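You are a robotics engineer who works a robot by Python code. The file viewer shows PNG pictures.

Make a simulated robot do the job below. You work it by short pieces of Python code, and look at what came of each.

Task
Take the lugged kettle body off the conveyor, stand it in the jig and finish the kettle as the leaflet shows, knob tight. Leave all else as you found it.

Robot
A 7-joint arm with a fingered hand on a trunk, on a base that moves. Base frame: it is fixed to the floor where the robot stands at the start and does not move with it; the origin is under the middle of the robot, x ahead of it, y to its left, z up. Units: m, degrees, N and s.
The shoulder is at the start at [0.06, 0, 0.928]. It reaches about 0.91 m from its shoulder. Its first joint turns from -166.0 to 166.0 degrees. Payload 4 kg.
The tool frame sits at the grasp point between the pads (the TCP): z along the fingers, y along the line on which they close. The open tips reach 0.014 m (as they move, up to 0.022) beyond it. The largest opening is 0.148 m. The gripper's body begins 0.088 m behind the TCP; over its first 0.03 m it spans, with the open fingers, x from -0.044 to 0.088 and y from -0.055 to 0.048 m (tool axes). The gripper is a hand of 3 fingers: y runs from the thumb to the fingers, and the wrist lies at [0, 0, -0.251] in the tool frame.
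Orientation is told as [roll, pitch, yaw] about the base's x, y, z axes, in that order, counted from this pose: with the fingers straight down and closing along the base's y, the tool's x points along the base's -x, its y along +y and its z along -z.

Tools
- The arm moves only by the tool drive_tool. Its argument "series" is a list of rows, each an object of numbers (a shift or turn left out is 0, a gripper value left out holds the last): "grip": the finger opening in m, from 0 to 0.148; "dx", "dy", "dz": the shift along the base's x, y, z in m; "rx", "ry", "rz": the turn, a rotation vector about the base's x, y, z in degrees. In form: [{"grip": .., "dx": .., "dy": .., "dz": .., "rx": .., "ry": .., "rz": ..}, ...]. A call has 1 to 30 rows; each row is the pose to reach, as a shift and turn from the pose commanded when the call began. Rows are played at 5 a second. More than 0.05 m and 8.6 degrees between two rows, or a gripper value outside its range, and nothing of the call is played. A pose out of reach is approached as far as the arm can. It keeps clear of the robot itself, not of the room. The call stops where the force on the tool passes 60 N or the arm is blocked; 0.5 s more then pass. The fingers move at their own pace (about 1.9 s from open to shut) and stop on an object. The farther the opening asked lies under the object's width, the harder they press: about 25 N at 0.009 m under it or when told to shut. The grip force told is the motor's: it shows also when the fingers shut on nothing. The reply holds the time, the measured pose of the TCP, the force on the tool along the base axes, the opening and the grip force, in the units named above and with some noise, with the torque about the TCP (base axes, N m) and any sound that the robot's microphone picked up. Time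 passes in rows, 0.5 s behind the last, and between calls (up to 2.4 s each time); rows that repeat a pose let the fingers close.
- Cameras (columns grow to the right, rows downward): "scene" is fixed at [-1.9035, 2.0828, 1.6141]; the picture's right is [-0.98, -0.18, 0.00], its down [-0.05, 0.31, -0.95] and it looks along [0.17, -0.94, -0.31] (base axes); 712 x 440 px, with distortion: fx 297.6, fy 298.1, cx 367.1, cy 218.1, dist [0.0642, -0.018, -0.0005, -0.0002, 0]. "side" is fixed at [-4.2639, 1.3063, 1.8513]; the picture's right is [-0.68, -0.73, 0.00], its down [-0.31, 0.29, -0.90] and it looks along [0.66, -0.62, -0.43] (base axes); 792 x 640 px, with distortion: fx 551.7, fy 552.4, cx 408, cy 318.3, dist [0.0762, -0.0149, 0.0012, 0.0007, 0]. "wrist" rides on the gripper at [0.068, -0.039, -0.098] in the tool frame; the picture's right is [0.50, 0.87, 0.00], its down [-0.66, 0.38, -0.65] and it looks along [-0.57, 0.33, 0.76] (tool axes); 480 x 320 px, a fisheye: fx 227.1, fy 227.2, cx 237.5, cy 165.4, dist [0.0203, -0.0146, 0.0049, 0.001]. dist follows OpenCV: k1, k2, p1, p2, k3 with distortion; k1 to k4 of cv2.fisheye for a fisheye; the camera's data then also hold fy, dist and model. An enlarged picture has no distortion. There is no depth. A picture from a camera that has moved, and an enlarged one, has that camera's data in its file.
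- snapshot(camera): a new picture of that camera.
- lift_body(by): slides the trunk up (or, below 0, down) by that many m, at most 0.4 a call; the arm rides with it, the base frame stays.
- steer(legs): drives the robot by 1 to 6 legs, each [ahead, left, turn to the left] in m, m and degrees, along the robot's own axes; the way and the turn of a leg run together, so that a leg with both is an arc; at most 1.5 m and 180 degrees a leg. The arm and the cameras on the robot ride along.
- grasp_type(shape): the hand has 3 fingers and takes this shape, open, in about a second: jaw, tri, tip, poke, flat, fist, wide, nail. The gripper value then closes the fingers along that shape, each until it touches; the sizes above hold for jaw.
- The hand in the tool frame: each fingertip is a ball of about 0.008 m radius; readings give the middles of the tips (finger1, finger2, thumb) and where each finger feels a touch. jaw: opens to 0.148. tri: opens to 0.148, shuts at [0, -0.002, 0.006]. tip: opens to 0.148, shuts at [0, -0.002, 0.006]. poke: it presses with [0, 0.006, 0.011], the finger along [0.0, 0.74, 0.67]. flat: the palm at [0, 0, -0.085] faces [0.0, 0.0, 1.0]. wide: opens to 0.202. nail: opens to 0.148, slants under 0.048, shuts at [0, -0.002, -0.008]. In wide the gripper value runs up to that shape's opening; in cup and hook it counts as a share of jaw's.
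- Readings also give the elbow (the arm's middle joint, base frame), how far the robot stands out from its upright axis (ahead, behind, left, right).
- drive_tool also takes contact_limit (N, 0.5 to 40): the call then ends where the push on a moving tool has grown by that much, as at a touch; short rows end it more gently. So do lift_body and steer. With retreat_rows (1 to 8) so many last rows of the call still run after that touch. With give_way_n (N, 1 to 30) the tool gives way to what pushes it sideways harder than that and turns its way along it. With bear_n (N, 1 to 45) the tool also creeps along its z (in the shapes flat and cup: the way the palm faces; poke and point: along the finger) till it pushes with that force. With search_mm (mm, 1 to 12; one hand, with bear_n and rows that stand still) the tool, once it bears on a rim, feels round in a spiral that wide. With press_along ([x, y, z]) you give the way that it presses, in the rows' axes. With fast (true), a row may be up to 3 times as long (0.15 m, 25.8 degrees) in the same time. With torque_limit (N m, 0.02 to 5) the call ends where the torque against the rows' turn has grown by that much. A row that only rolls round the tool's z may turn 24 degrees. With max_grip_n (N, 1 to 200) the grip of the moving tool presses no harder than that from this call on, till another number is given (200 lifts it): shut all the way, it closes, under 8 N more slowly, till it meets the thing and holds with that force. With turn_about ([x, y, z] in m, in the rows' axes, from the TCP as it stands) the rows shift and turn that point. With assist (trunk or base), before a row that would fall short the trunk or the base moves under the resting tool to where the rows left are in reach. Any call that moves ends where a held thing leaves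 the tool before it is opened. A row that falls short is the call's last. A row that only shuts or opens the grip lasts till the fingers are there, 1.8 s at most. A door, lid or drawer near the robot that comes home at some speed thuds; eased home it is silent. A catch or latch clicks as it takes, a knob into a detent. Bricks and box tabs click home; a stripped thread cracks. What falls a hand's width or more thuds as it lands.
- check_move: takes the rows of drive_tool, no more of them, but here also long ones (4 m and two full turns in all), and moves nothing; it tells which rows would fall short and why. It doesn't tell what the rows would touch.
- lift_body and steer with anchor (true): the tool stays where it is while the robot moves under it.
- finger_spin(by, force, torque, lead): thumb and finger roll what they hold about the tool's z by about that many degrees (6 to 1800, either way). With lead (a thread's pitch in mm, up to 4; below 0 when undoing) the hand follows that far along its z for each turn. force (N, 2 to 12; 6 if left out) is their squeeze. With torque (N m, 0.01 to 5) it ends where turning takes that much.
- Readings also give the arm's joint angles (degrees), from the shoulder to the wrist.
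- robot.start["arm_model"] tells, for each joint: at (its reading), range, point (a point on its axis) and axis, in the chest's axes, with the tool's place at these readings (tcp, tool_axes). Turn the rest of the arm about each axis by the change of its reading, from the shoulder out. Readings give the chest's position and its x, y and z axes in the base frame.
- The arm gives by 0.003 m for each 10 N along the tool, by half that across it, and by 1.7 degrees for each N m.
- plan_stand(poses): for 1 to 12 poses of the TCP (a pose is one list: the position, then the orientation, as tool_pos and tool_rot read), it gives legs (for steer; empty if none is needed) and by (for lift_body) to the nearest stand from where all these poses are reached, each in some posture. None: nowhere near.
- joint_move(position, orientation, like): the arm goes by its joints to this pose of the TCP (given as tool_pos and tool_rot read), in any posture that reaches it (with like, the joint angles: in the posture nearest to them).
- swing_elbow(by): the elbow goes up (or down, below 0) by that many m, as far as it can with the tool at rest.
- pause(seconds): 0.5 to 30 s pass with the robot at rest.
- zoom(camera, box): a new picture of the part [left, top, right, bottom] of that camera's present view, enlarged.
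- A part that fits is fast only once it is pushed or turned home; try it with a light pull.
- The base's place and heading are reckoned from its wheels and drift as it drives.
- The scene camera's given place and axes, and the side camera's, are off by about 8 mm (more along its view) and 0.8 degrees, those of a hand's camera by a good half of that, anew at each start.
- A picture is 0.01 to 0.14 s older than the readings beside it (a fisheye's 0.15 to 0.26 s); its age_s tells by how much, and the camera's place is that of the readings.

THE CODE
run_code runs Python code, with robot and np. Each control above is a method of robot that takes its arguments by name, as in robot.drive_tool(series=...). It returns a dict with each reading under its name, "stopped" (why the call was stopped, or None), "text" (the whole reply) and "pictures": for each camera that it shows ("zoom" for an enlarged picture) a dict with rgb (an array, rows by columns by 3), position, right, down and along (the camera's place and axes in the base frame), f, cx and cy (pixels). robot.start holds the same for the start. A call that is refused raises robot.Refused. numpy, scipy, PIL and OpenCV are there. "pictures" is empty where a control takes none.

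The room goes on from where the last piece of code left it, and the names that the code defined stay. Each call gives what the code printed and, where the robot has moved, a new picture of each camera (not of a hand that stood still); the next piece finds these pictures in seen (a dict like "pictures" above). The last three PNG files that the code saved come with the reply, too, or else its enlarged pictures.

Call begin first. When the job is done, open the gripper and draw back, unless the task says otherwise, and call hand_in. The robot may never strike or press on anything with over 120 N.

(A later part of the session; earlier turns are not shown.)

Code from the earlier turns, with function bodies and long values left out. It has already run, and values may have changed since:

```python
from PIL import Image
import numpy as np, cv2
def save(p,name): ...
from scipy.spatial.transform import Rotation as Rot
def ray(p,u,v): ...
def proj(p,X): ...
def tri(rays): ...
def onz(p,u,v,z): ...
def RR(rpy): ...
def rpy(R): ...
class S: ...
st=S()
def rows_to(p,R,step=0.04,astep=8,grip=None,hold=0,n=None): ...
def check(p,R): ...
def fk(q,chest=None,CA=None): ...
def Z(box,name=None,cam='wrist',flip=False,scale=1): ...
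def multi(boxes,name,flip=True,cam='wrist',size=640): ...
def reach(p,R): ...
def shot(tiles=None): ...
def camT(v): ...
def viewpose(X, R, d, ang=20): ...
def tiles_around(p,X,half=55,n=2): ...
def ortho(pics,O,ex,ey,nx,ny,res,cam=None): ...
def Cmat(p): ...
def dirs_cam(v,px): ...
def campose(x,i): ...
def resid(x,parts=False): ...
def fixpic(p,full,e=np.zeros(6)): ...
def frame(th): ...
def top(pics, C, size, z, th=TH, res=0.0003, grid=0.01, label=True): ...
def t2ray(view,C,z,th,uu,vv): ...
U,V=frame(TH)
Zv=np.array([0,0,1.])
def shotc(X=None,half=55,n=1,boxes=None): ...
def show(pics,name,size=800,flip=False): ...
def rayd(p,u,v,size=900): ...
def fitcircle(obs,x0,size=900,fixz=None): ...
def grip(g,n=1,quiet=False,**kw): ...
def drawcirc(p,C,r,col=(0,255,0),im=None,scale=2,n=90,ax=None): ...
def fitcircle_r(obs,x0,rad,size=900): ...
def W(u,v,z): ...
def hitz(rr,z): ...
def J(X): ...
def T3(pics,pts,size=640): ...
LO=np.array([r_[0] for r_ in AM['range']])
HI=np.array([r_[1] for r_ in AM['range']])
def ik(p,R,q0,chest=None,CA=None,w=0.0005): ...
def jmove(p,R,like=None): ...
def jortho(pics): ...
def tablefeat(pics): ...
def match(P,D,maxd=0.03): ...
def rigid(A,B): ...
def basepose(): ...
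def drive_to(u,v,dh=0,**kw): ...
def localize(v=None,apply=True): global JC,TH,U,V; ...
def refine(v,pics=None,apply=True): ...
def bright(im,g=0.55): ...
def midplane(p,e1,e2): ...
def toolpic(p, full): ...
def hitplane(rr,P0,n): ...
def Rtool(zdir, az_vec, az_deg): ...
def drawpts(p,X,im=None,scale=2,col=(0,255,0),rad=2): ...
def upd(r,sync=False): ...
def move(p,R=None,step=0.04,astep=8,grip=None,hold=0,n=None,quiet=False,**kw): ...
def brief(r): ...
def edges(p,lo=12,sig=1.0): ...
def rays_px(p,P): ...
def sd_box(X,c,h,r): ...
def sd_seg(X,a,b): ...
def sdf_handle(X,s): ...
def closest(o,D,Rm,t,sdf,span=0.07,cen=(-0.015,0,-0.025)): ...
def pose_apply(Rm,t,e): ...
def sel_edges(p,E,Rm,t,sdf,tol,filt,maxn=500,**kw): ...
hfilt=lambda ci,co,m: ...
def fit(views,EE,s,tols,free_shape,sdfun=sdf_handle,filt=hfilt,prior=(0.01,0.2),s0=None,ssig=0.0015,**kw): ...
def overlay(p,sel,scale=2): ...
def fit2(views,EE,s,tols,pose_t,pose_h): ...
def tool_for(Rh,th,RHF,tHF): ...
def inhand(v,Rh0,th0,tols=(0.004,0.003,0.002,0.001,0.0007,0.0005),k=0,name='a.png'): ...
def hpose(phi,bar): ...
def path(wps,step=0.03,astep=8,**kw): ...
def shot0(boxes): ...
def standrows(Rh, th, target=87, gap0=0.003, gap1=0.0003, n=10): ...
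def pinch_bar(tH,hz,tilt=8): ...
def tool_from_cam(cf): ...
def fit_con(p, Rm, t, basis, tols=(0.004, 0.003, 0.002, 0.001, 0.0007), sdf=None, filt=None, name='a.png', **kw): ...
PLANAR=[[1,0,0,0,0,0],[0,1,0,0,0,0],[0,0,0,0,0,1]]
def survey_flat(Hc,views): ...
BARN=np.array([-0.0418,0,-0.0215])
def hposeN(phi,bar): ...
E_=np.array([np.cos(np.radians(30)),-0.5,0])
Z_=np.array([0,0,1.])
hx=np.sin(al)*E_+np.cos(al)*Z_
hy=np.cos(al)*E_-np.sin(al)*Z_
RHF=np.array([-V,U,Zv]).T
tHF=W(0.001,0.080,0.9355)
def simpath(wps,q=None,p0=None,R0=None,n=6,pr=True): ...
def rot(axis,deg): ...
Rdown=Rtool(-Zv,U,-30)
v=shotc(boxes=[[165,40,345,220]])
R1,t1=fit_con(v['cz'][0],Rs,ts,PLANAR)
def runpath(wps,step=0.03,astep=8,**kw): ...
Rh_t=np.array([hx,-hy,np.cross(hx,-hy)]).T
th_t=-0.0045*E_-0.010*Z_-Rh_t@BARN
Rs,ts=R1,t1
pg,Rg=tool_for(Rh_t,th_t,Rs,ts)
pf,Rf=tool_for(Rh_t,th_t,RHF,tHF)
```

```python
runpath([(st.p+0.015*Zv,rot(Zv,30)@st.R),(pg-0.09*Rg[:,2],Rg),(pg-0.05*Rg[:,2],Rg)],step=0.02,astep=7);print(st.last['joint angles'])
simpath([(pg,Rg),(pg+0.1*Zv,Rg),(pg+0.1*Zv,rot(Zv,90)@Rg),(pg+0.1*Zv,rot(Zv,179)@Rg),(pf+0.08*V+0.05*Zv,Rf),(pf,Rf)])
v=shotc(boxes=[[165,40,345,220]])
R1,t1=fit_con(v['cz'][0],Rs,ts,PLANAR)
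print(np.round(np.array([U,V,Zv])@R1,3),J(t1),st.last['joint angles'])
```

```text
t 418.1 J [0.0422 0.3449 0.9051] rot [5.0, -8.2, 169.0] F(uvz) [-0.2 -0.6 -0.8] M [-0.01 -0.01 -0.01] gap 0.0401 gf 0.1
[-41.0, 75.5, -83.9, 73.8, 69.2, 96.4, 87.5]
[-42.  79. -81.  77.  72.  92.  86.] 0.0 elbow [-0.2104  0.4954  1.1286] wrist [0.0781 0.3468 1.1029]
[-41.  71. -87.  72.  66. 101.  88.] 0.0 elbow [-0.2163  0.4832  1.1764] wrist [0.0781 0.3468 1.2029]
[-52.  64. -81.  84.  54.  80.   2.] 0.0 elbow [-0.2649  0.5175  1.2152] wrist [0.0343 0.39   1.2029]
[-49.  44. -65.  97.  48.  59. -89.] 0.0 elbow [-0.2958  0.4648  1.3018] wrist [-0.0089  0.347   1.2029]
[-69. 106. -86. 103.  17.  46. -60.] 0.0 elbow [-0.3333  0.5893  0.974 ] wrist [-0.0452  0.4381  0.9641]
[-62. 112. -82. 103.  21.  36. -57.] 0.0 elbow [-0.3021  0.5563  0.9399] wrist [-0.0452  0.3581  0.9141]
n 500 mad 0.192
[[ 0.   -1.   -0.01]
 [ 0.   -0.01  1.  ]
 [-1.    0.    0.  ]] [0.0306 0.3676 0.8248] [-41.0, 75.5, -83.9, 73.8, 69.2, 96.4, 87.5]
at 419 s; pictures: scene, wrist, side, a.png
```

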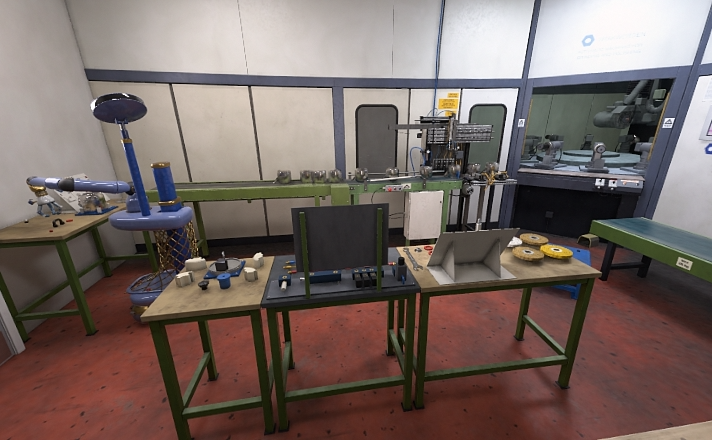

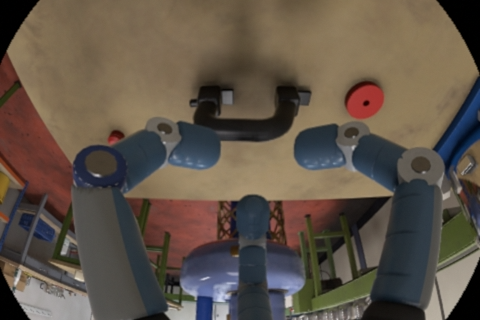

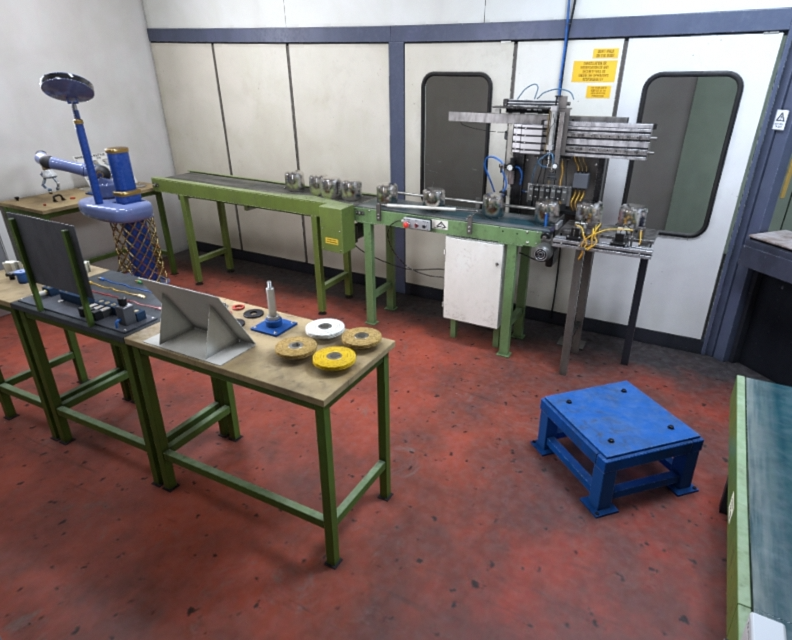

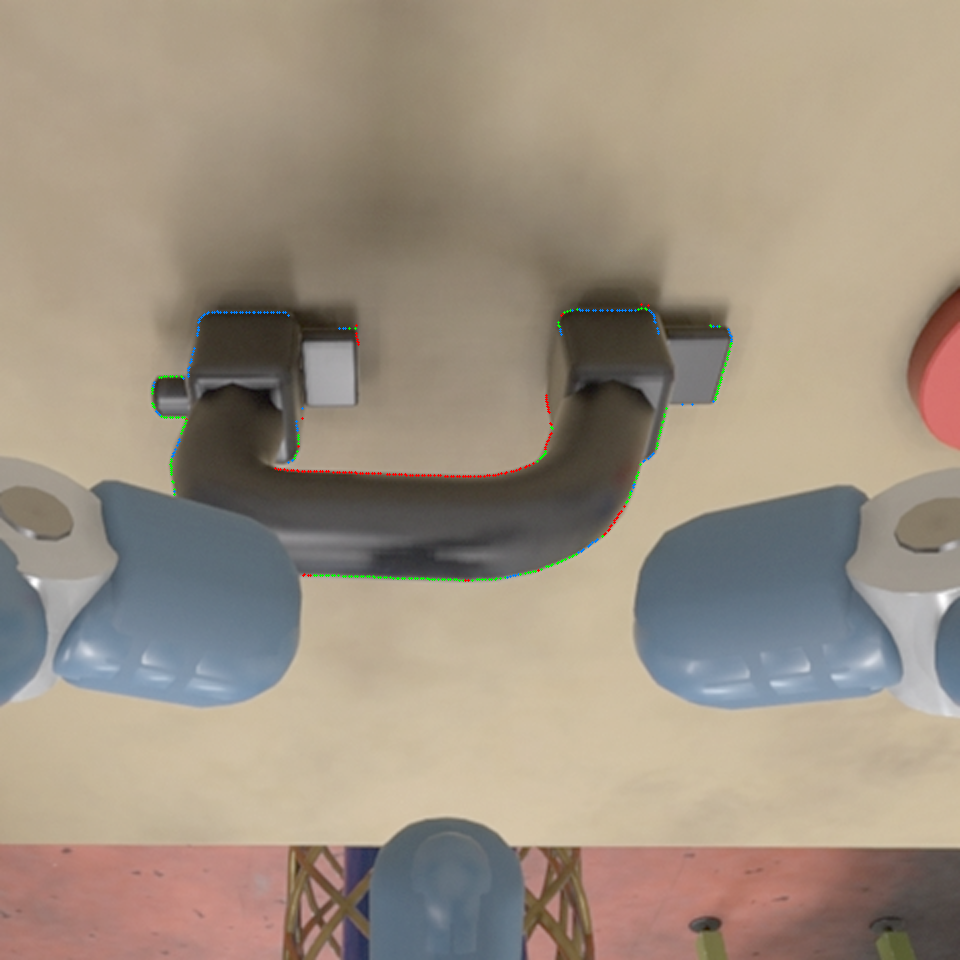

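```python
r=robot.swing_elbow(by=0.2);upd(r);brief(r);print(r['joint angles'],J(r['elbow']))
ts=(ts+t1)/2;Rs=R1
pg,Rg=tool_for(Rh_t,th_t,Rs,ts)
move(pg-0.02*Rg[:,2],Rg,step=0.015)
move(pg,Rg,step=0.005,contact_limit=2)
v=shotc(boxes=[[165,70,345,250]])
R1,t1=fit_con(v['cz'][0],Rs,ts,PLANAR)
print(np.round(np.array([U,V,Zv])@R1,3),J(t1),st.last['joint angles'])
Rt=RR(v['rot']);b=(t1+R1@BARN-v['pos'])@Rt;print('bar e,z',b@E_,b[2],st.last['fingertips'])
b=Z([40,185,70,210],'c.png','side')
```

```text
t 420.4 J [0.0427 0.3448 0.9042] rot [5.0, -8.3, 168.9] F(uvz) [ 0.3 -0.2  0.1] M [-0.06 -0.01  0.  ] gap 0.0401 gf 0.0
  >> ['out of reach, approached as far as the arm can: row 1']
[-13.6, 47.0, -15.1, 73.6, 11.9, 70.7, 117.0] [-0.2156  0.3524  1.2766]
t 421.5 J [0.0361 0.3461 0.8756] rot [5.0, -8.3, 169.4] F(uvz) [-0.9  1.  -0.2] M [0.   0.03 0.04] gap 0.0401 gf 0.0
t 422.8 J [0.0332 0.3462 0.857 ] rot [5.0, -8.3, 169.4] F(uvz) [ 0.4 -0.7  0.1] M [-0.01 -0.03  0.  ] gap 0.0401 gf 0.0
n 500 mad 0.153
[[ 0.    -1.    -0.011]
 [ 0.    -0.011  1.   ]
 [-1.     0.     0.   ]] [0.0313 0.368  0.8248] [-13.9, 49.8, -14.7, 77.7, 12.8, 64.0, 115.8]
bar e,z -0.0035668236165397734 -0.009536768245009989 [[0.0252, 0.0153, -0.0079], [-0.0247, 0.0157, -0.008], [-0.0005, -0.0291, -0.0079]]
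at 423 s; pictures: scene, wrist, side, a.png, c.png
```

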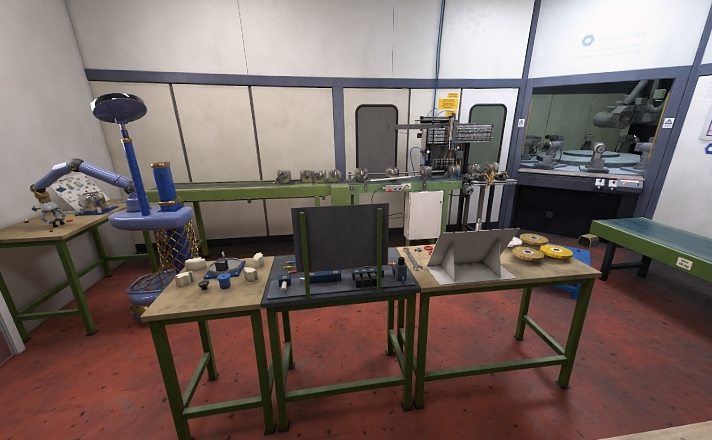

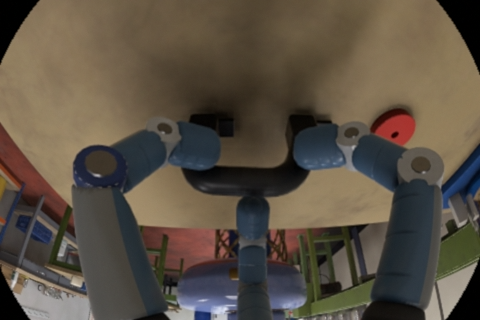

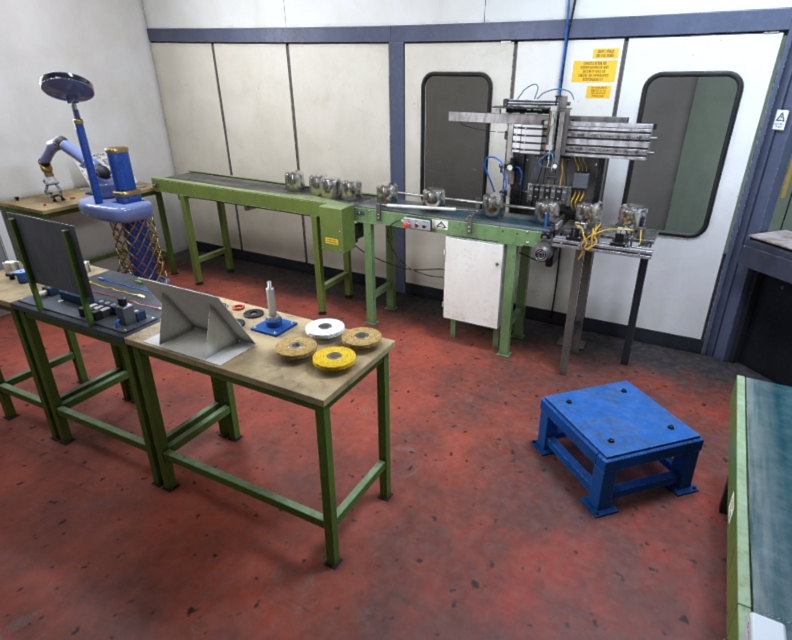

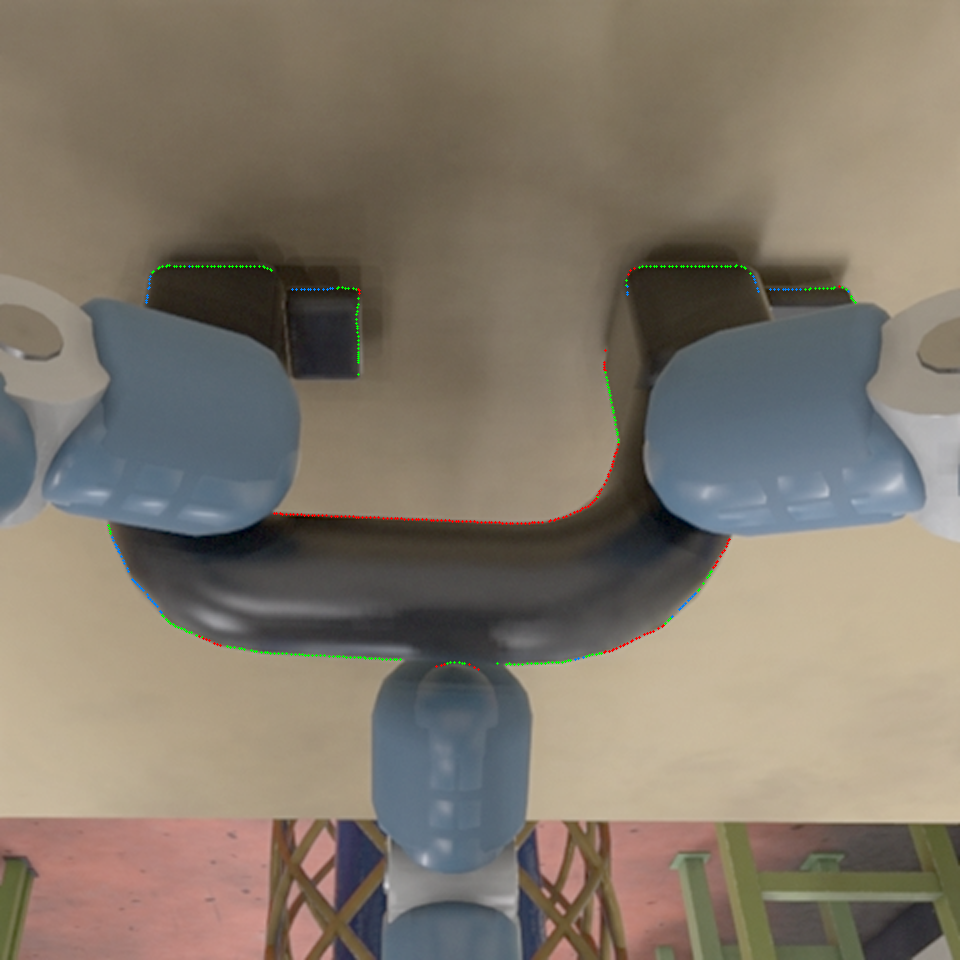

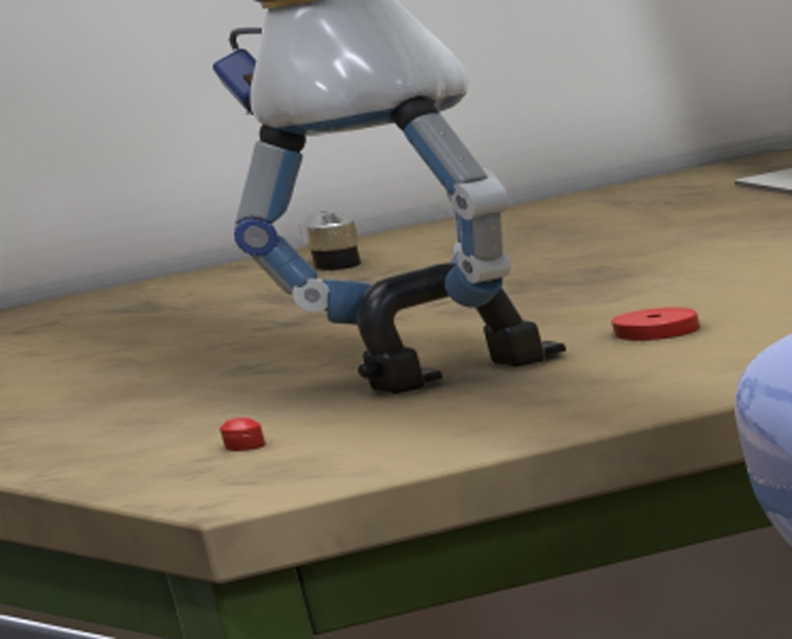

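```python
move(st.p+0.002*V,st.R,quiet=True)
r=grip(0.0,n=3,max_grip_n=6)
v=shotc(boxes=[[165,70,345,250]])
Rt=RR(v['rot']);Rh=Rt.T@R1;th=(t1-v['pos'])@Rt
Rh,th=inhand(v,Rh,th)
print(np.round(np.array([U,V,Zv])@Rt@Rh,3),J(v['pos']+Rt@th),st.last['fingertips'],st.last['touch'])
```

```text
t 425.4 J [0.0334 0.3476 0.8561] rot [5.0, -8.3, 169.4] F(uvz) [ 0.2 -0.   0.3] M [-0.03  0.    0.01] gap 0.0117 gf 0.0 ('touch', [[0.0045, 0.0086, -0.0088], [-0.0138, 0.0096, -0.0079], [-0.0061, -0.0089, -0.0076]])
[[0.0101, 0.0049, -0.0079], [-0.0203, 0.0117, -0.0068], [-0.0002, -0.0121, -0.0073]] [('touch', [[0.0045, 0.0086, -0.0088], [-0.0138, 0.0096, -0.0079], [-0.0061, -0.0089, -0.0076]])]
n [346] mad mm [0.131]
d [-0.2781 -0.2963 -3.0083] [-0.8693 -0.6827 -2.8472] bar in tool [-0.006  -0.0004 -0.0091]
[[ 0.049 -0.998 -0.026]
 [ 0.013 -0.026  1.   ]
 [-0.999 -0.05   0.012]] [0.0316 0.365  0.8251] [[0.0092, 0.0064, -0.0082], [-0.0204, 0.0132, -0.0067], [0.0002, -0.0073, -0.0067]] [None, [-0.015, 0.0097, -0.0087], [-0.0049, -0.0052, -0.0084]]
at 426 s; pictures: scene, wrist, side, a.png
```

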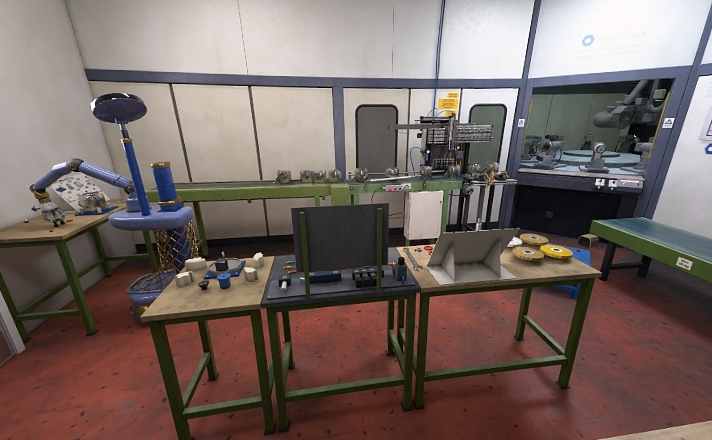

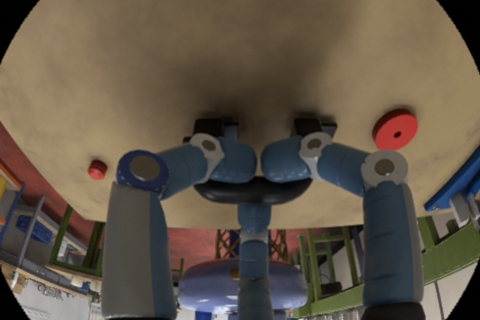

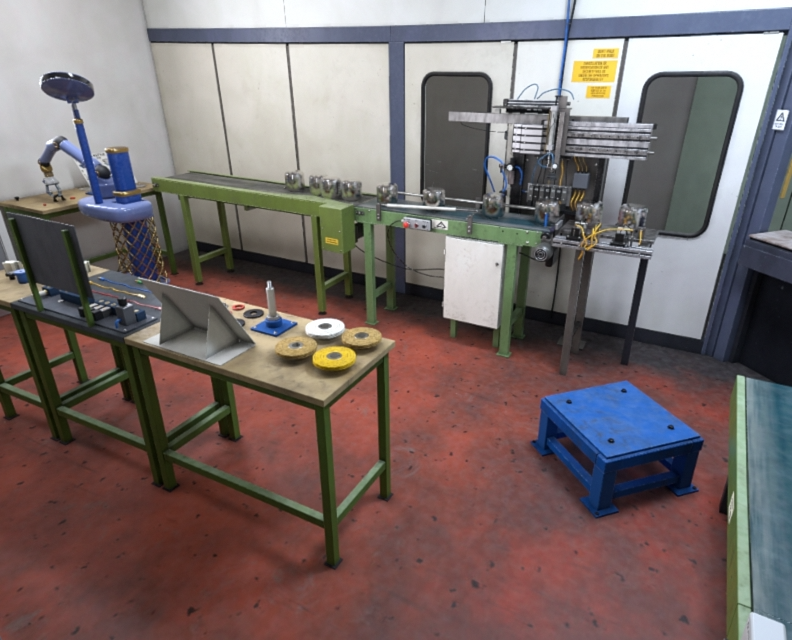

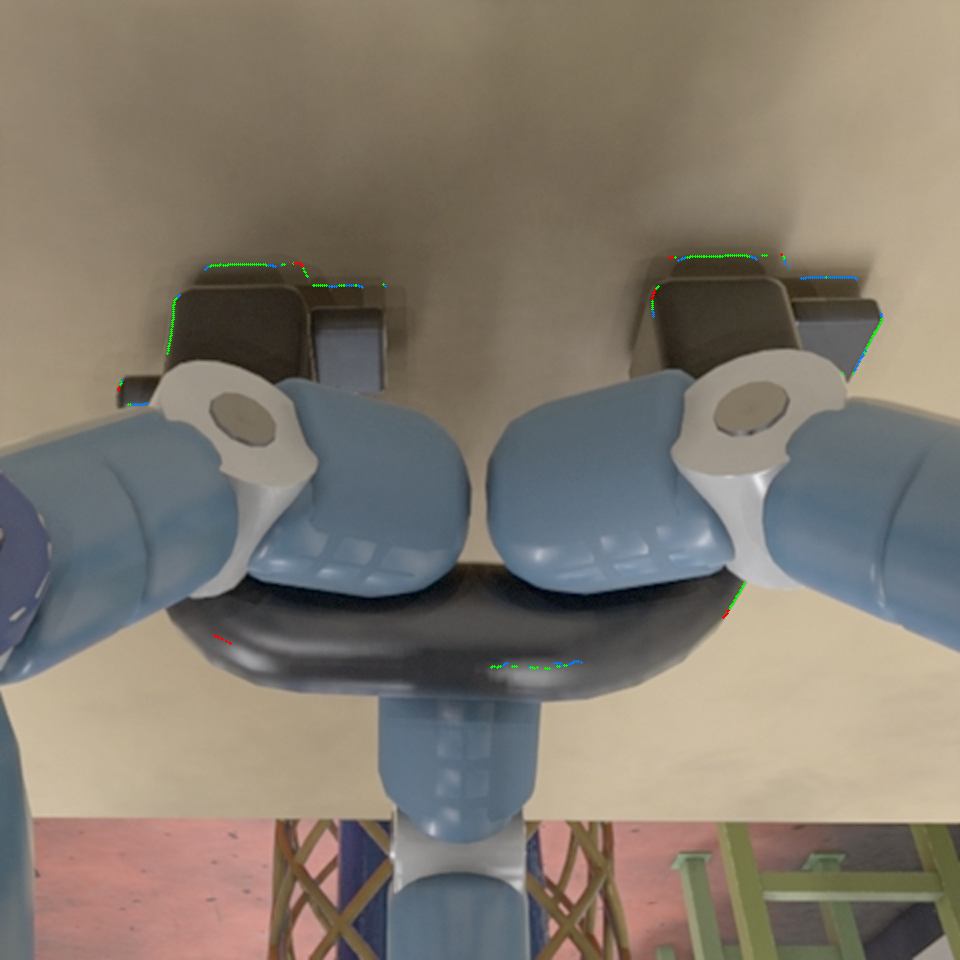

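```python
print(st.last['text'])
for i in range(2):
    r=upd(robot.pause(seconds=0.7));brief(r);print(r['fingertips'])
v=shot0([[165,70,345,250]])
Image.fromarray(v['z'][0]['rgb']).save('a.png')
a=Z([42,200,72,222],'b.png','scene');b=Z([44,187,64,204],'c.png','side')
```

```text
time: 425.9
tool_pos: [0.6999, 0.317, 0.8561]
tool_rot: [5.0, -8.3, 169.4]
force: [-0.1, 0.4, -0.5]
mean force: [-0.2, 0.28, -0.17]
moment: [0.0, -0.02, -0.03]
finger_gap: 0.0074
grasp_force: 6.0
shape: nail
fingertips: [[0.0092, 0.0064, -0.0082], [-0.0204, 0.0132, -0.0067], [0.0002, -0.0073, -0.0067]]
touch: [-, [-0.015, 0.0097, -0.0087], [-0.0049, -0.0052, -0.0084]]
joint angles: [-14.1, 49.8, -14.6, 77.8, 12.8, 63.9, 116.0]
elbow: [0.4704, 0.2493, 1.2628]
trunk travel left (down, up): [-0.509, 0.081]
robot x, y, heading: [0.1756, 0.0881, 19.0]
stands out: [0.701, 0.352, 0.356, 0.29]
chest position: [0.1728, 0.0856, 1.0742]
chest axes: [[0.9462, 0.3236, -0.0001], [-0.3236, 0.9462, -0.0001], [0.0001, 0.0001, 1.0]]
t 426.6 J [0.0334 0.3476 0.856 ] rot [5.0, -8.3, 169.4] F(uvz) [ 0.1  0.  -0.2] M [-0.03  0.   -0.01] gap 0.0082 gf 6.2 ('touch', [[0.0026, 0.003, -0.0097], [-0.0151, 0.0105, -0.0097], [-0.0038, -0.0046, -0.0091]])
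[[0.0077, 0.0037, -0.0083], [-0.0193, 0.0115, -0.008], [-0.0003, -0.0078, -0.0085]]
t 427.3 J [0.0334 0.3476 0.856 ] rot [5.0, -8.3, 169.4] F(uvz) [-0.   0.4 -0. ] M [-0.01 -0.04  0.  ] gap 0.008 gf 6.0 ('touch', [[0.0034, 0.0038, -0.01], [-0.0151, 0.0105, -0.0092], [-0.0034, -0.0043, -0.0084]])
[[0.0077, 0.0037, -0.0083], [-0.0198, 0.0118, -0.0062], [-0.0003, -0.0078, -0.0085]]
at 427 s; pictures: scene, wrist, side, a.png, b.png, c.png
```

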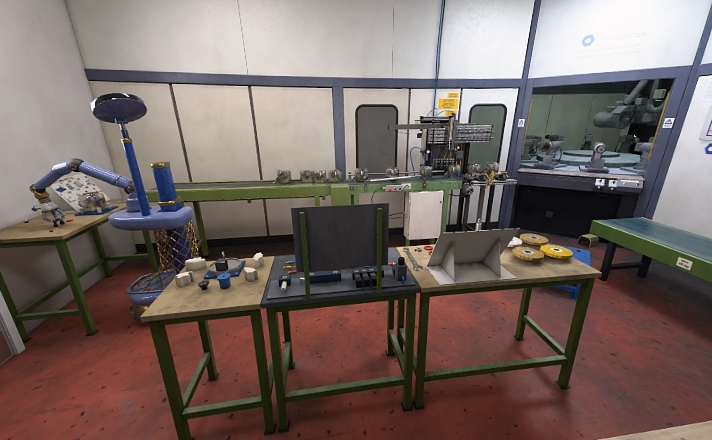

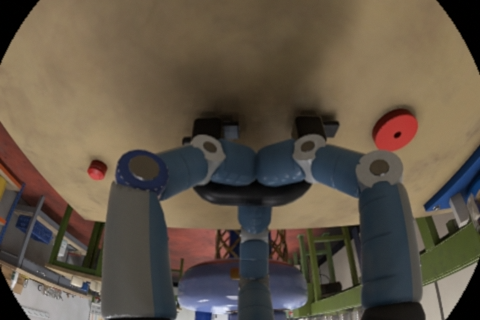

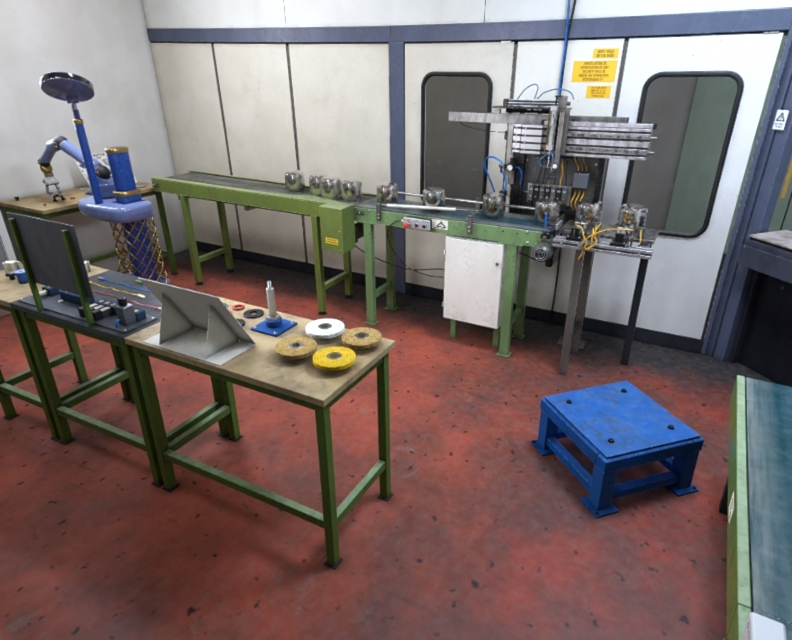

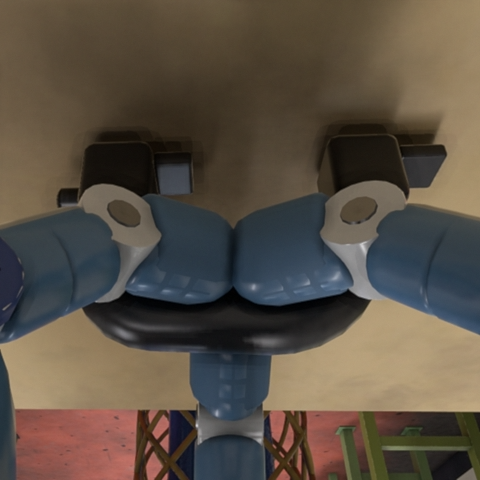

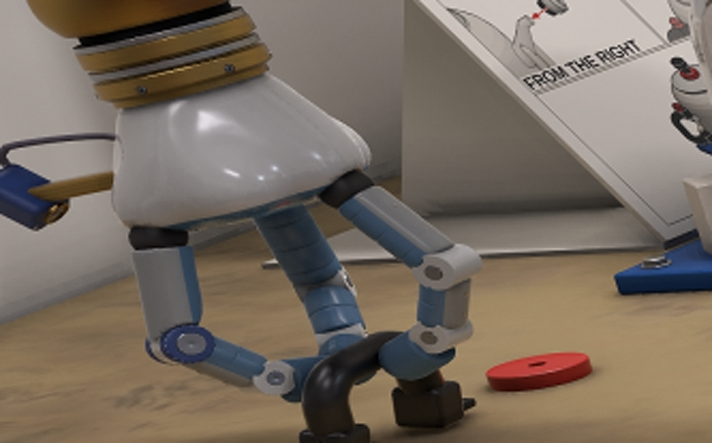

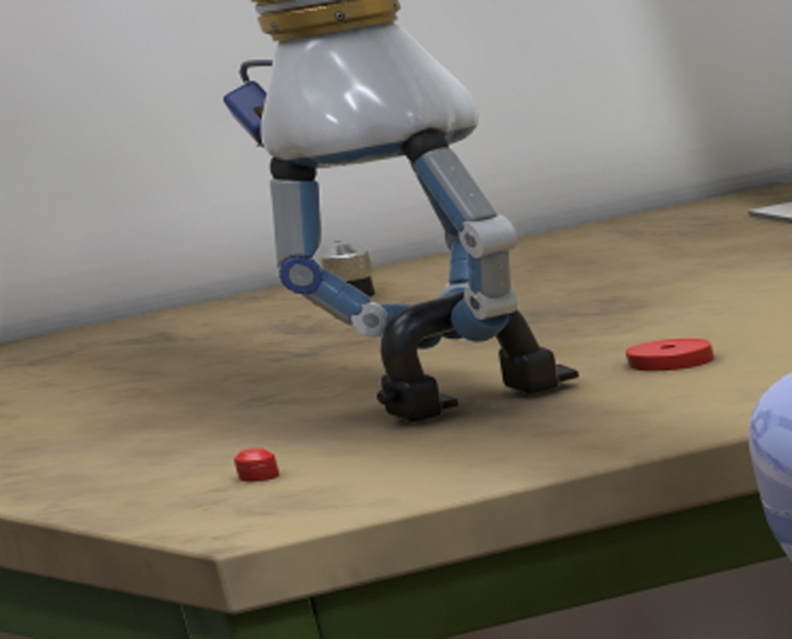

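```python
r=robot.drive_tool(series=[{'grip':0.009},{'grip':0.0125},{'grip':0.016},{'grip':0.016}]);upd(r);brief(r);print(r['fingertips'])
for i in range(2):
    r=upd(robot.pause(seconds=0.7));brief(r);print(r['fingertips'])
v=shot0([[165,70,345,250]])
Image.fromarray(v['z'][0]['rgb']).save('a.png')
b=Z([44,187,64,204],'c.png','side')
```

```text
t 429.0 J [0.0333 0.3477 0.8563] rot [5.0, -8.3, 169.4] F(uvz) [-0.1 -0.1 -0.3] M [-0.03  0.01 -0.02] gap 0.017 gf 0.0 ('touch', [[0.0067, 0.0109, -0.009], [-0.0132, 0.0086, -0.0081], [-0.0065, -0.0104, -0.0078]])
[[0.0135, 0.0067, -0.0095], [-0.0198, 0.0118, -0.0062], [0.0003, -0.0141, -0.0085]]
t 429.7 J [0.0333 0.3476 0.8566] rot [5.0, -8.3, 169.4] F(uvz) [-0.7 -0.1  1. ] M [-0.01 -0.02 -0.01] gap 0.0158 gf 0.1 ('touch', [[0.0069, 0.0099, -0.0094], [-0.0128, 0.0081, -0.0072], [-0.0057, -0.0101, -0.0082]])
[[0.0135, 0.0067, -0.0095], [-0.0177, 0.0118, -0.0074], [0.0, -0.0136, -0.0077]]
t 430.4 J [0.0333 0.3476 0.8565] rot [5.0, -8.3, 169.4] F(uvz) [-0.8  0.1  1.1] M [ 0.01 -0.01  0.  ] gap 0.0159 gf 0.0 ('touch', [[0.0075, 0.0103, -0.0089], [-0.0127, 0.0084, -0.0074], [-0.0048, -0.0107, -0.0075]])
[[0.0135, 0.0067, -0.0095], [-0.0183, 0.0109, -0.0077], [0.0, -0.0136, -0.0077]]
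at 430 s; pictures: scene, wrist, side, a.png, c.png
```

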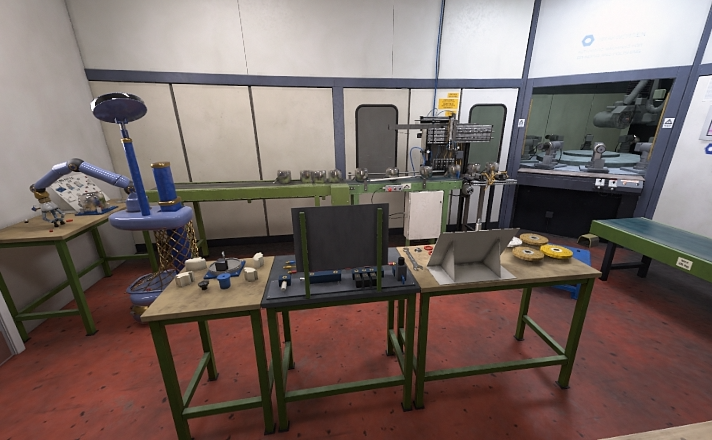

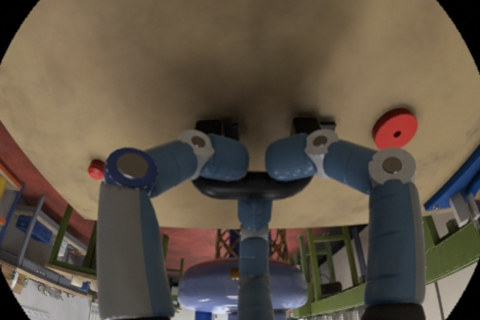

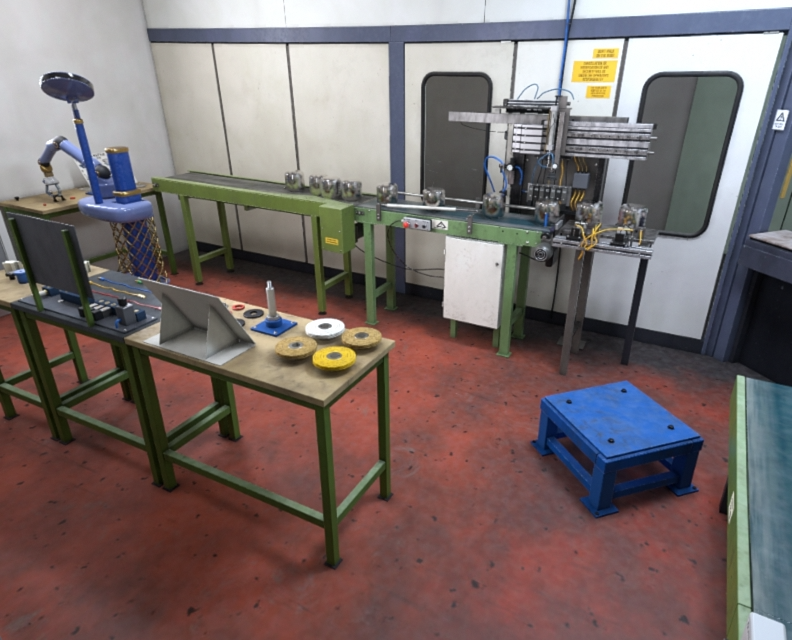

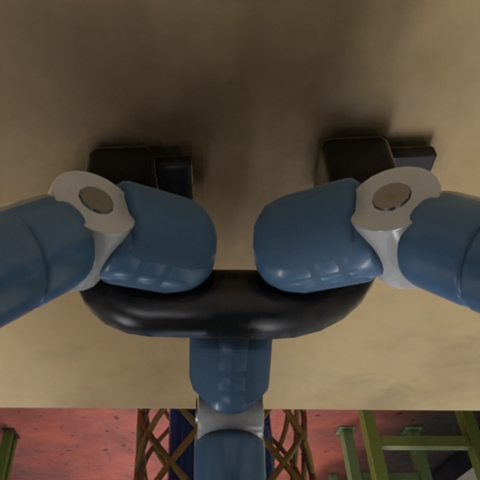

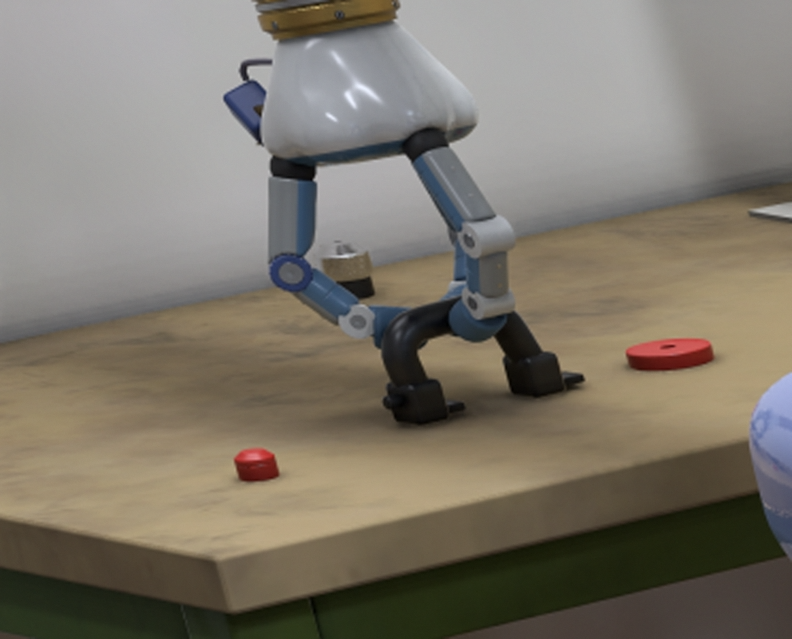

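```python
r=grip(0.0,n=3,max_grip_n=8)
r=upd(robot.pause(seconds=0.7));brief(r);print(r['fingertips'])
r=grip(0.0,n=3,max_grip_n=15)
for i in range(2):
    r=upd(robot.pause(seconds=0.8));brief(r);print(r['fingertips'])
v=shot0([[165,70,345,250]])
Image.fromarray(v['z'][0]['rgb']).resize((960,960),Image.LANCZOS).save('a.png')
b=Z([44,187,64,204],'c.png','side')
```

```text
t 431.5 J [0.0334 0.3477 0.856 ] rot [5.0, -8.3, 169.4] F(uvz) [ 0.1 -0.1  0.6] M [-0.01 -0.01  0.04] gap 0.0137 gf 8.3 ('touch', [[0.0029, 0.0046, -0.0098], [-0.0134, 0.0069, -0.0082], [-0.0059, -0.0101, -0.0095]])
[[0.0086, 0.0015, -0.0091], [-0.0191, 0.0098, -0.0074], [0.0001, -0.0135, -0.0094]] [('touch', [[0.0029, 0.0046, -0.0098], [-0.0134, 0.0069, -0.0082], [-0.0059, -0.0101, -0.0095]])]
t 432.2 J [0.0334 0.3476 0.856 ] rot [5.0, -8.3, 169.4] F(uvz) [-0.   0.2  0.1] M [-0.03 -0.01  0.  ] gap 0.0129 gf 8.0 ('touch', [[0.0032, 0.0038, -0.0106], [-0.0144, 0.0069, -0.0084], [-0.0051, -0.0082, -0.0095]])
[[0.0076, 0.0015, -0.0091], [-0.0191, 0.0098, -0.0074], [-0.0002, -0.0121, -0.0096]]
t 433.1 J [0.0334 0.3476 0.856 ] rot [5.0, -8.3, 169.4] F(uvz) [ 0.  -0.2  0.3] M [-0.   -0.04  0.01] gap 0.0114 gf 14.9 ('touch', [[0.002, 0.0024, -0.0095], [-0.0155, 0.0068, -0.0089], [-0.0026, -0.0076, -0.0109]])
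[[0.0068, 0.0007, -0.0108], [-0.0191, 0.0098, -0.0074], [-0.0009, -0.0103, -0.0112]] [('touch', [[0.002, 0.0024, -0.0095], [-0.0155, 0.0068, -0.0089], [-0.0026, -0.0076, -0.0109]])]
t 433.9 J [0.0334 0.3476 0.856 ] rot [5.0, -8.3, 169.4] F(uvz) [ 0.4 -0.3 -0.2] M [-0.01 -0.01  0.  ] gap 0.0113 gf 15.2 ('touch', [[0.0027, 0.0025, -0.0104], [-0.015, 0.0073, -0.0085], [-0.0027, -0.0074, -0.0111]])
[[0.0068, 0.0007, -0.0108], [-0.0191, 0.0098, -0.0074], [-0.0009, -0.0103, -0.0112]]
t 434.7 J [0.0334 0.3476 0.856 ] rot [5.0, -8.3, 169.4] F(uvz) [ 0.2 -0.1 -0. ] M [0.03 0.01 0.06] gap 0.0115 gf 15.2 ('touch', [[0.0023, 0.0033, -0.0094], [-0.0151, 0.0072, -0.009], [-0.0027, -0.0067, -0.011]])
[[0.0068, 0.0007, -0.0108], [-0.0191, 0.0098, -0.0074], [-0.0009, -0.0103, -0.0112]]
at 435 s; pictures: scene, wrist, side, a.png, c.png
```

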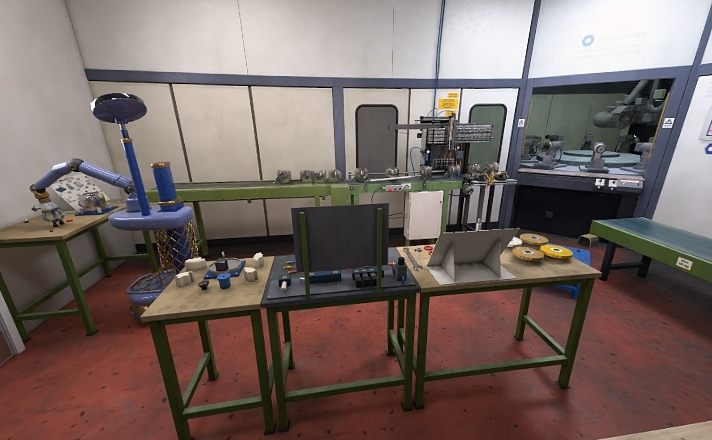

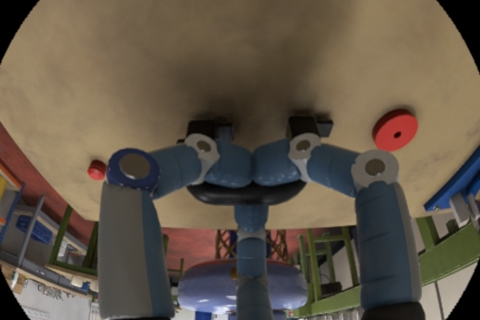

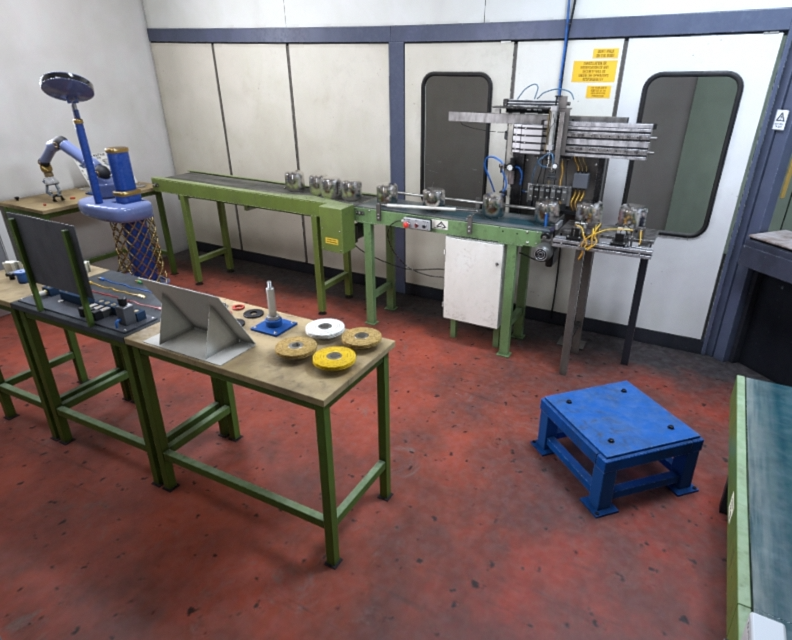

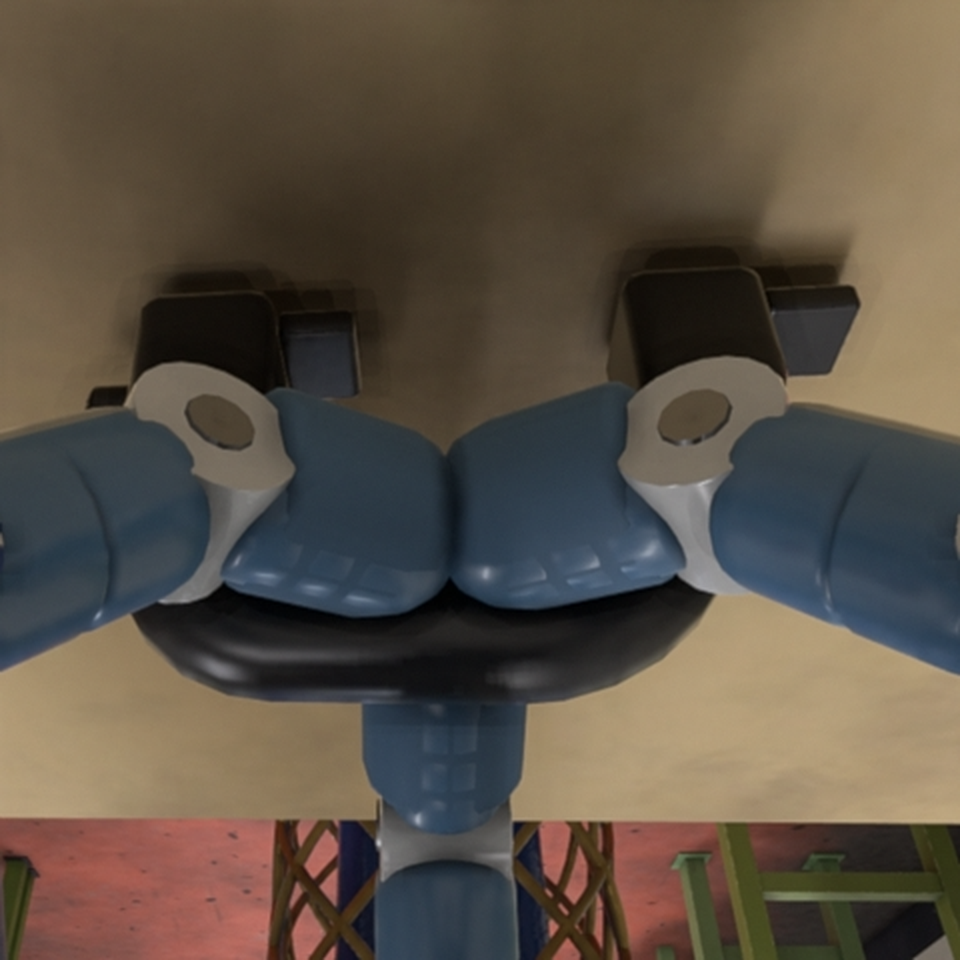

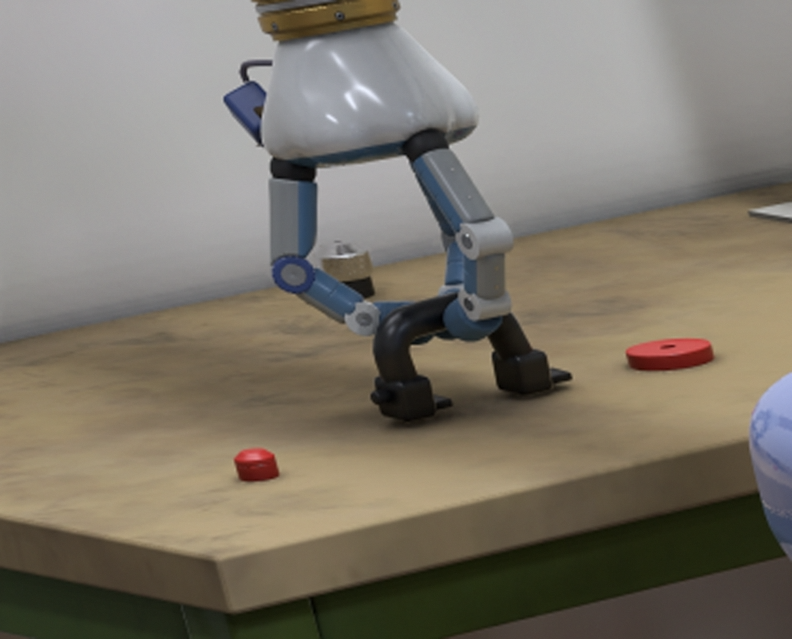

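```python
move(st.p+0.03*Zv,st.R,step=0.008)
v=shotc(boxes=[[165,70,345,250]])
Image.fromarray(v['z'][0]['rgb']).resize((960,960),Image.LANCZOS).save('a.png')
```

```text
t 435.9 J [0.0325 0.3468 0.8866] rot [5.0, -8.3, 169.4] F(uvz) [1.3 0.6 0.1] M [ 0.02 -0.04  0.02] gap 0.0114 gf 14.8 ('touch', [[0.0022, 0.0022, -0.0103], [-0.015, 0.0071, -0.0091], [-0.0031, -0.0067, -0.0103]])
at 436 s; pictures: scene, wrist, side, a.png
```

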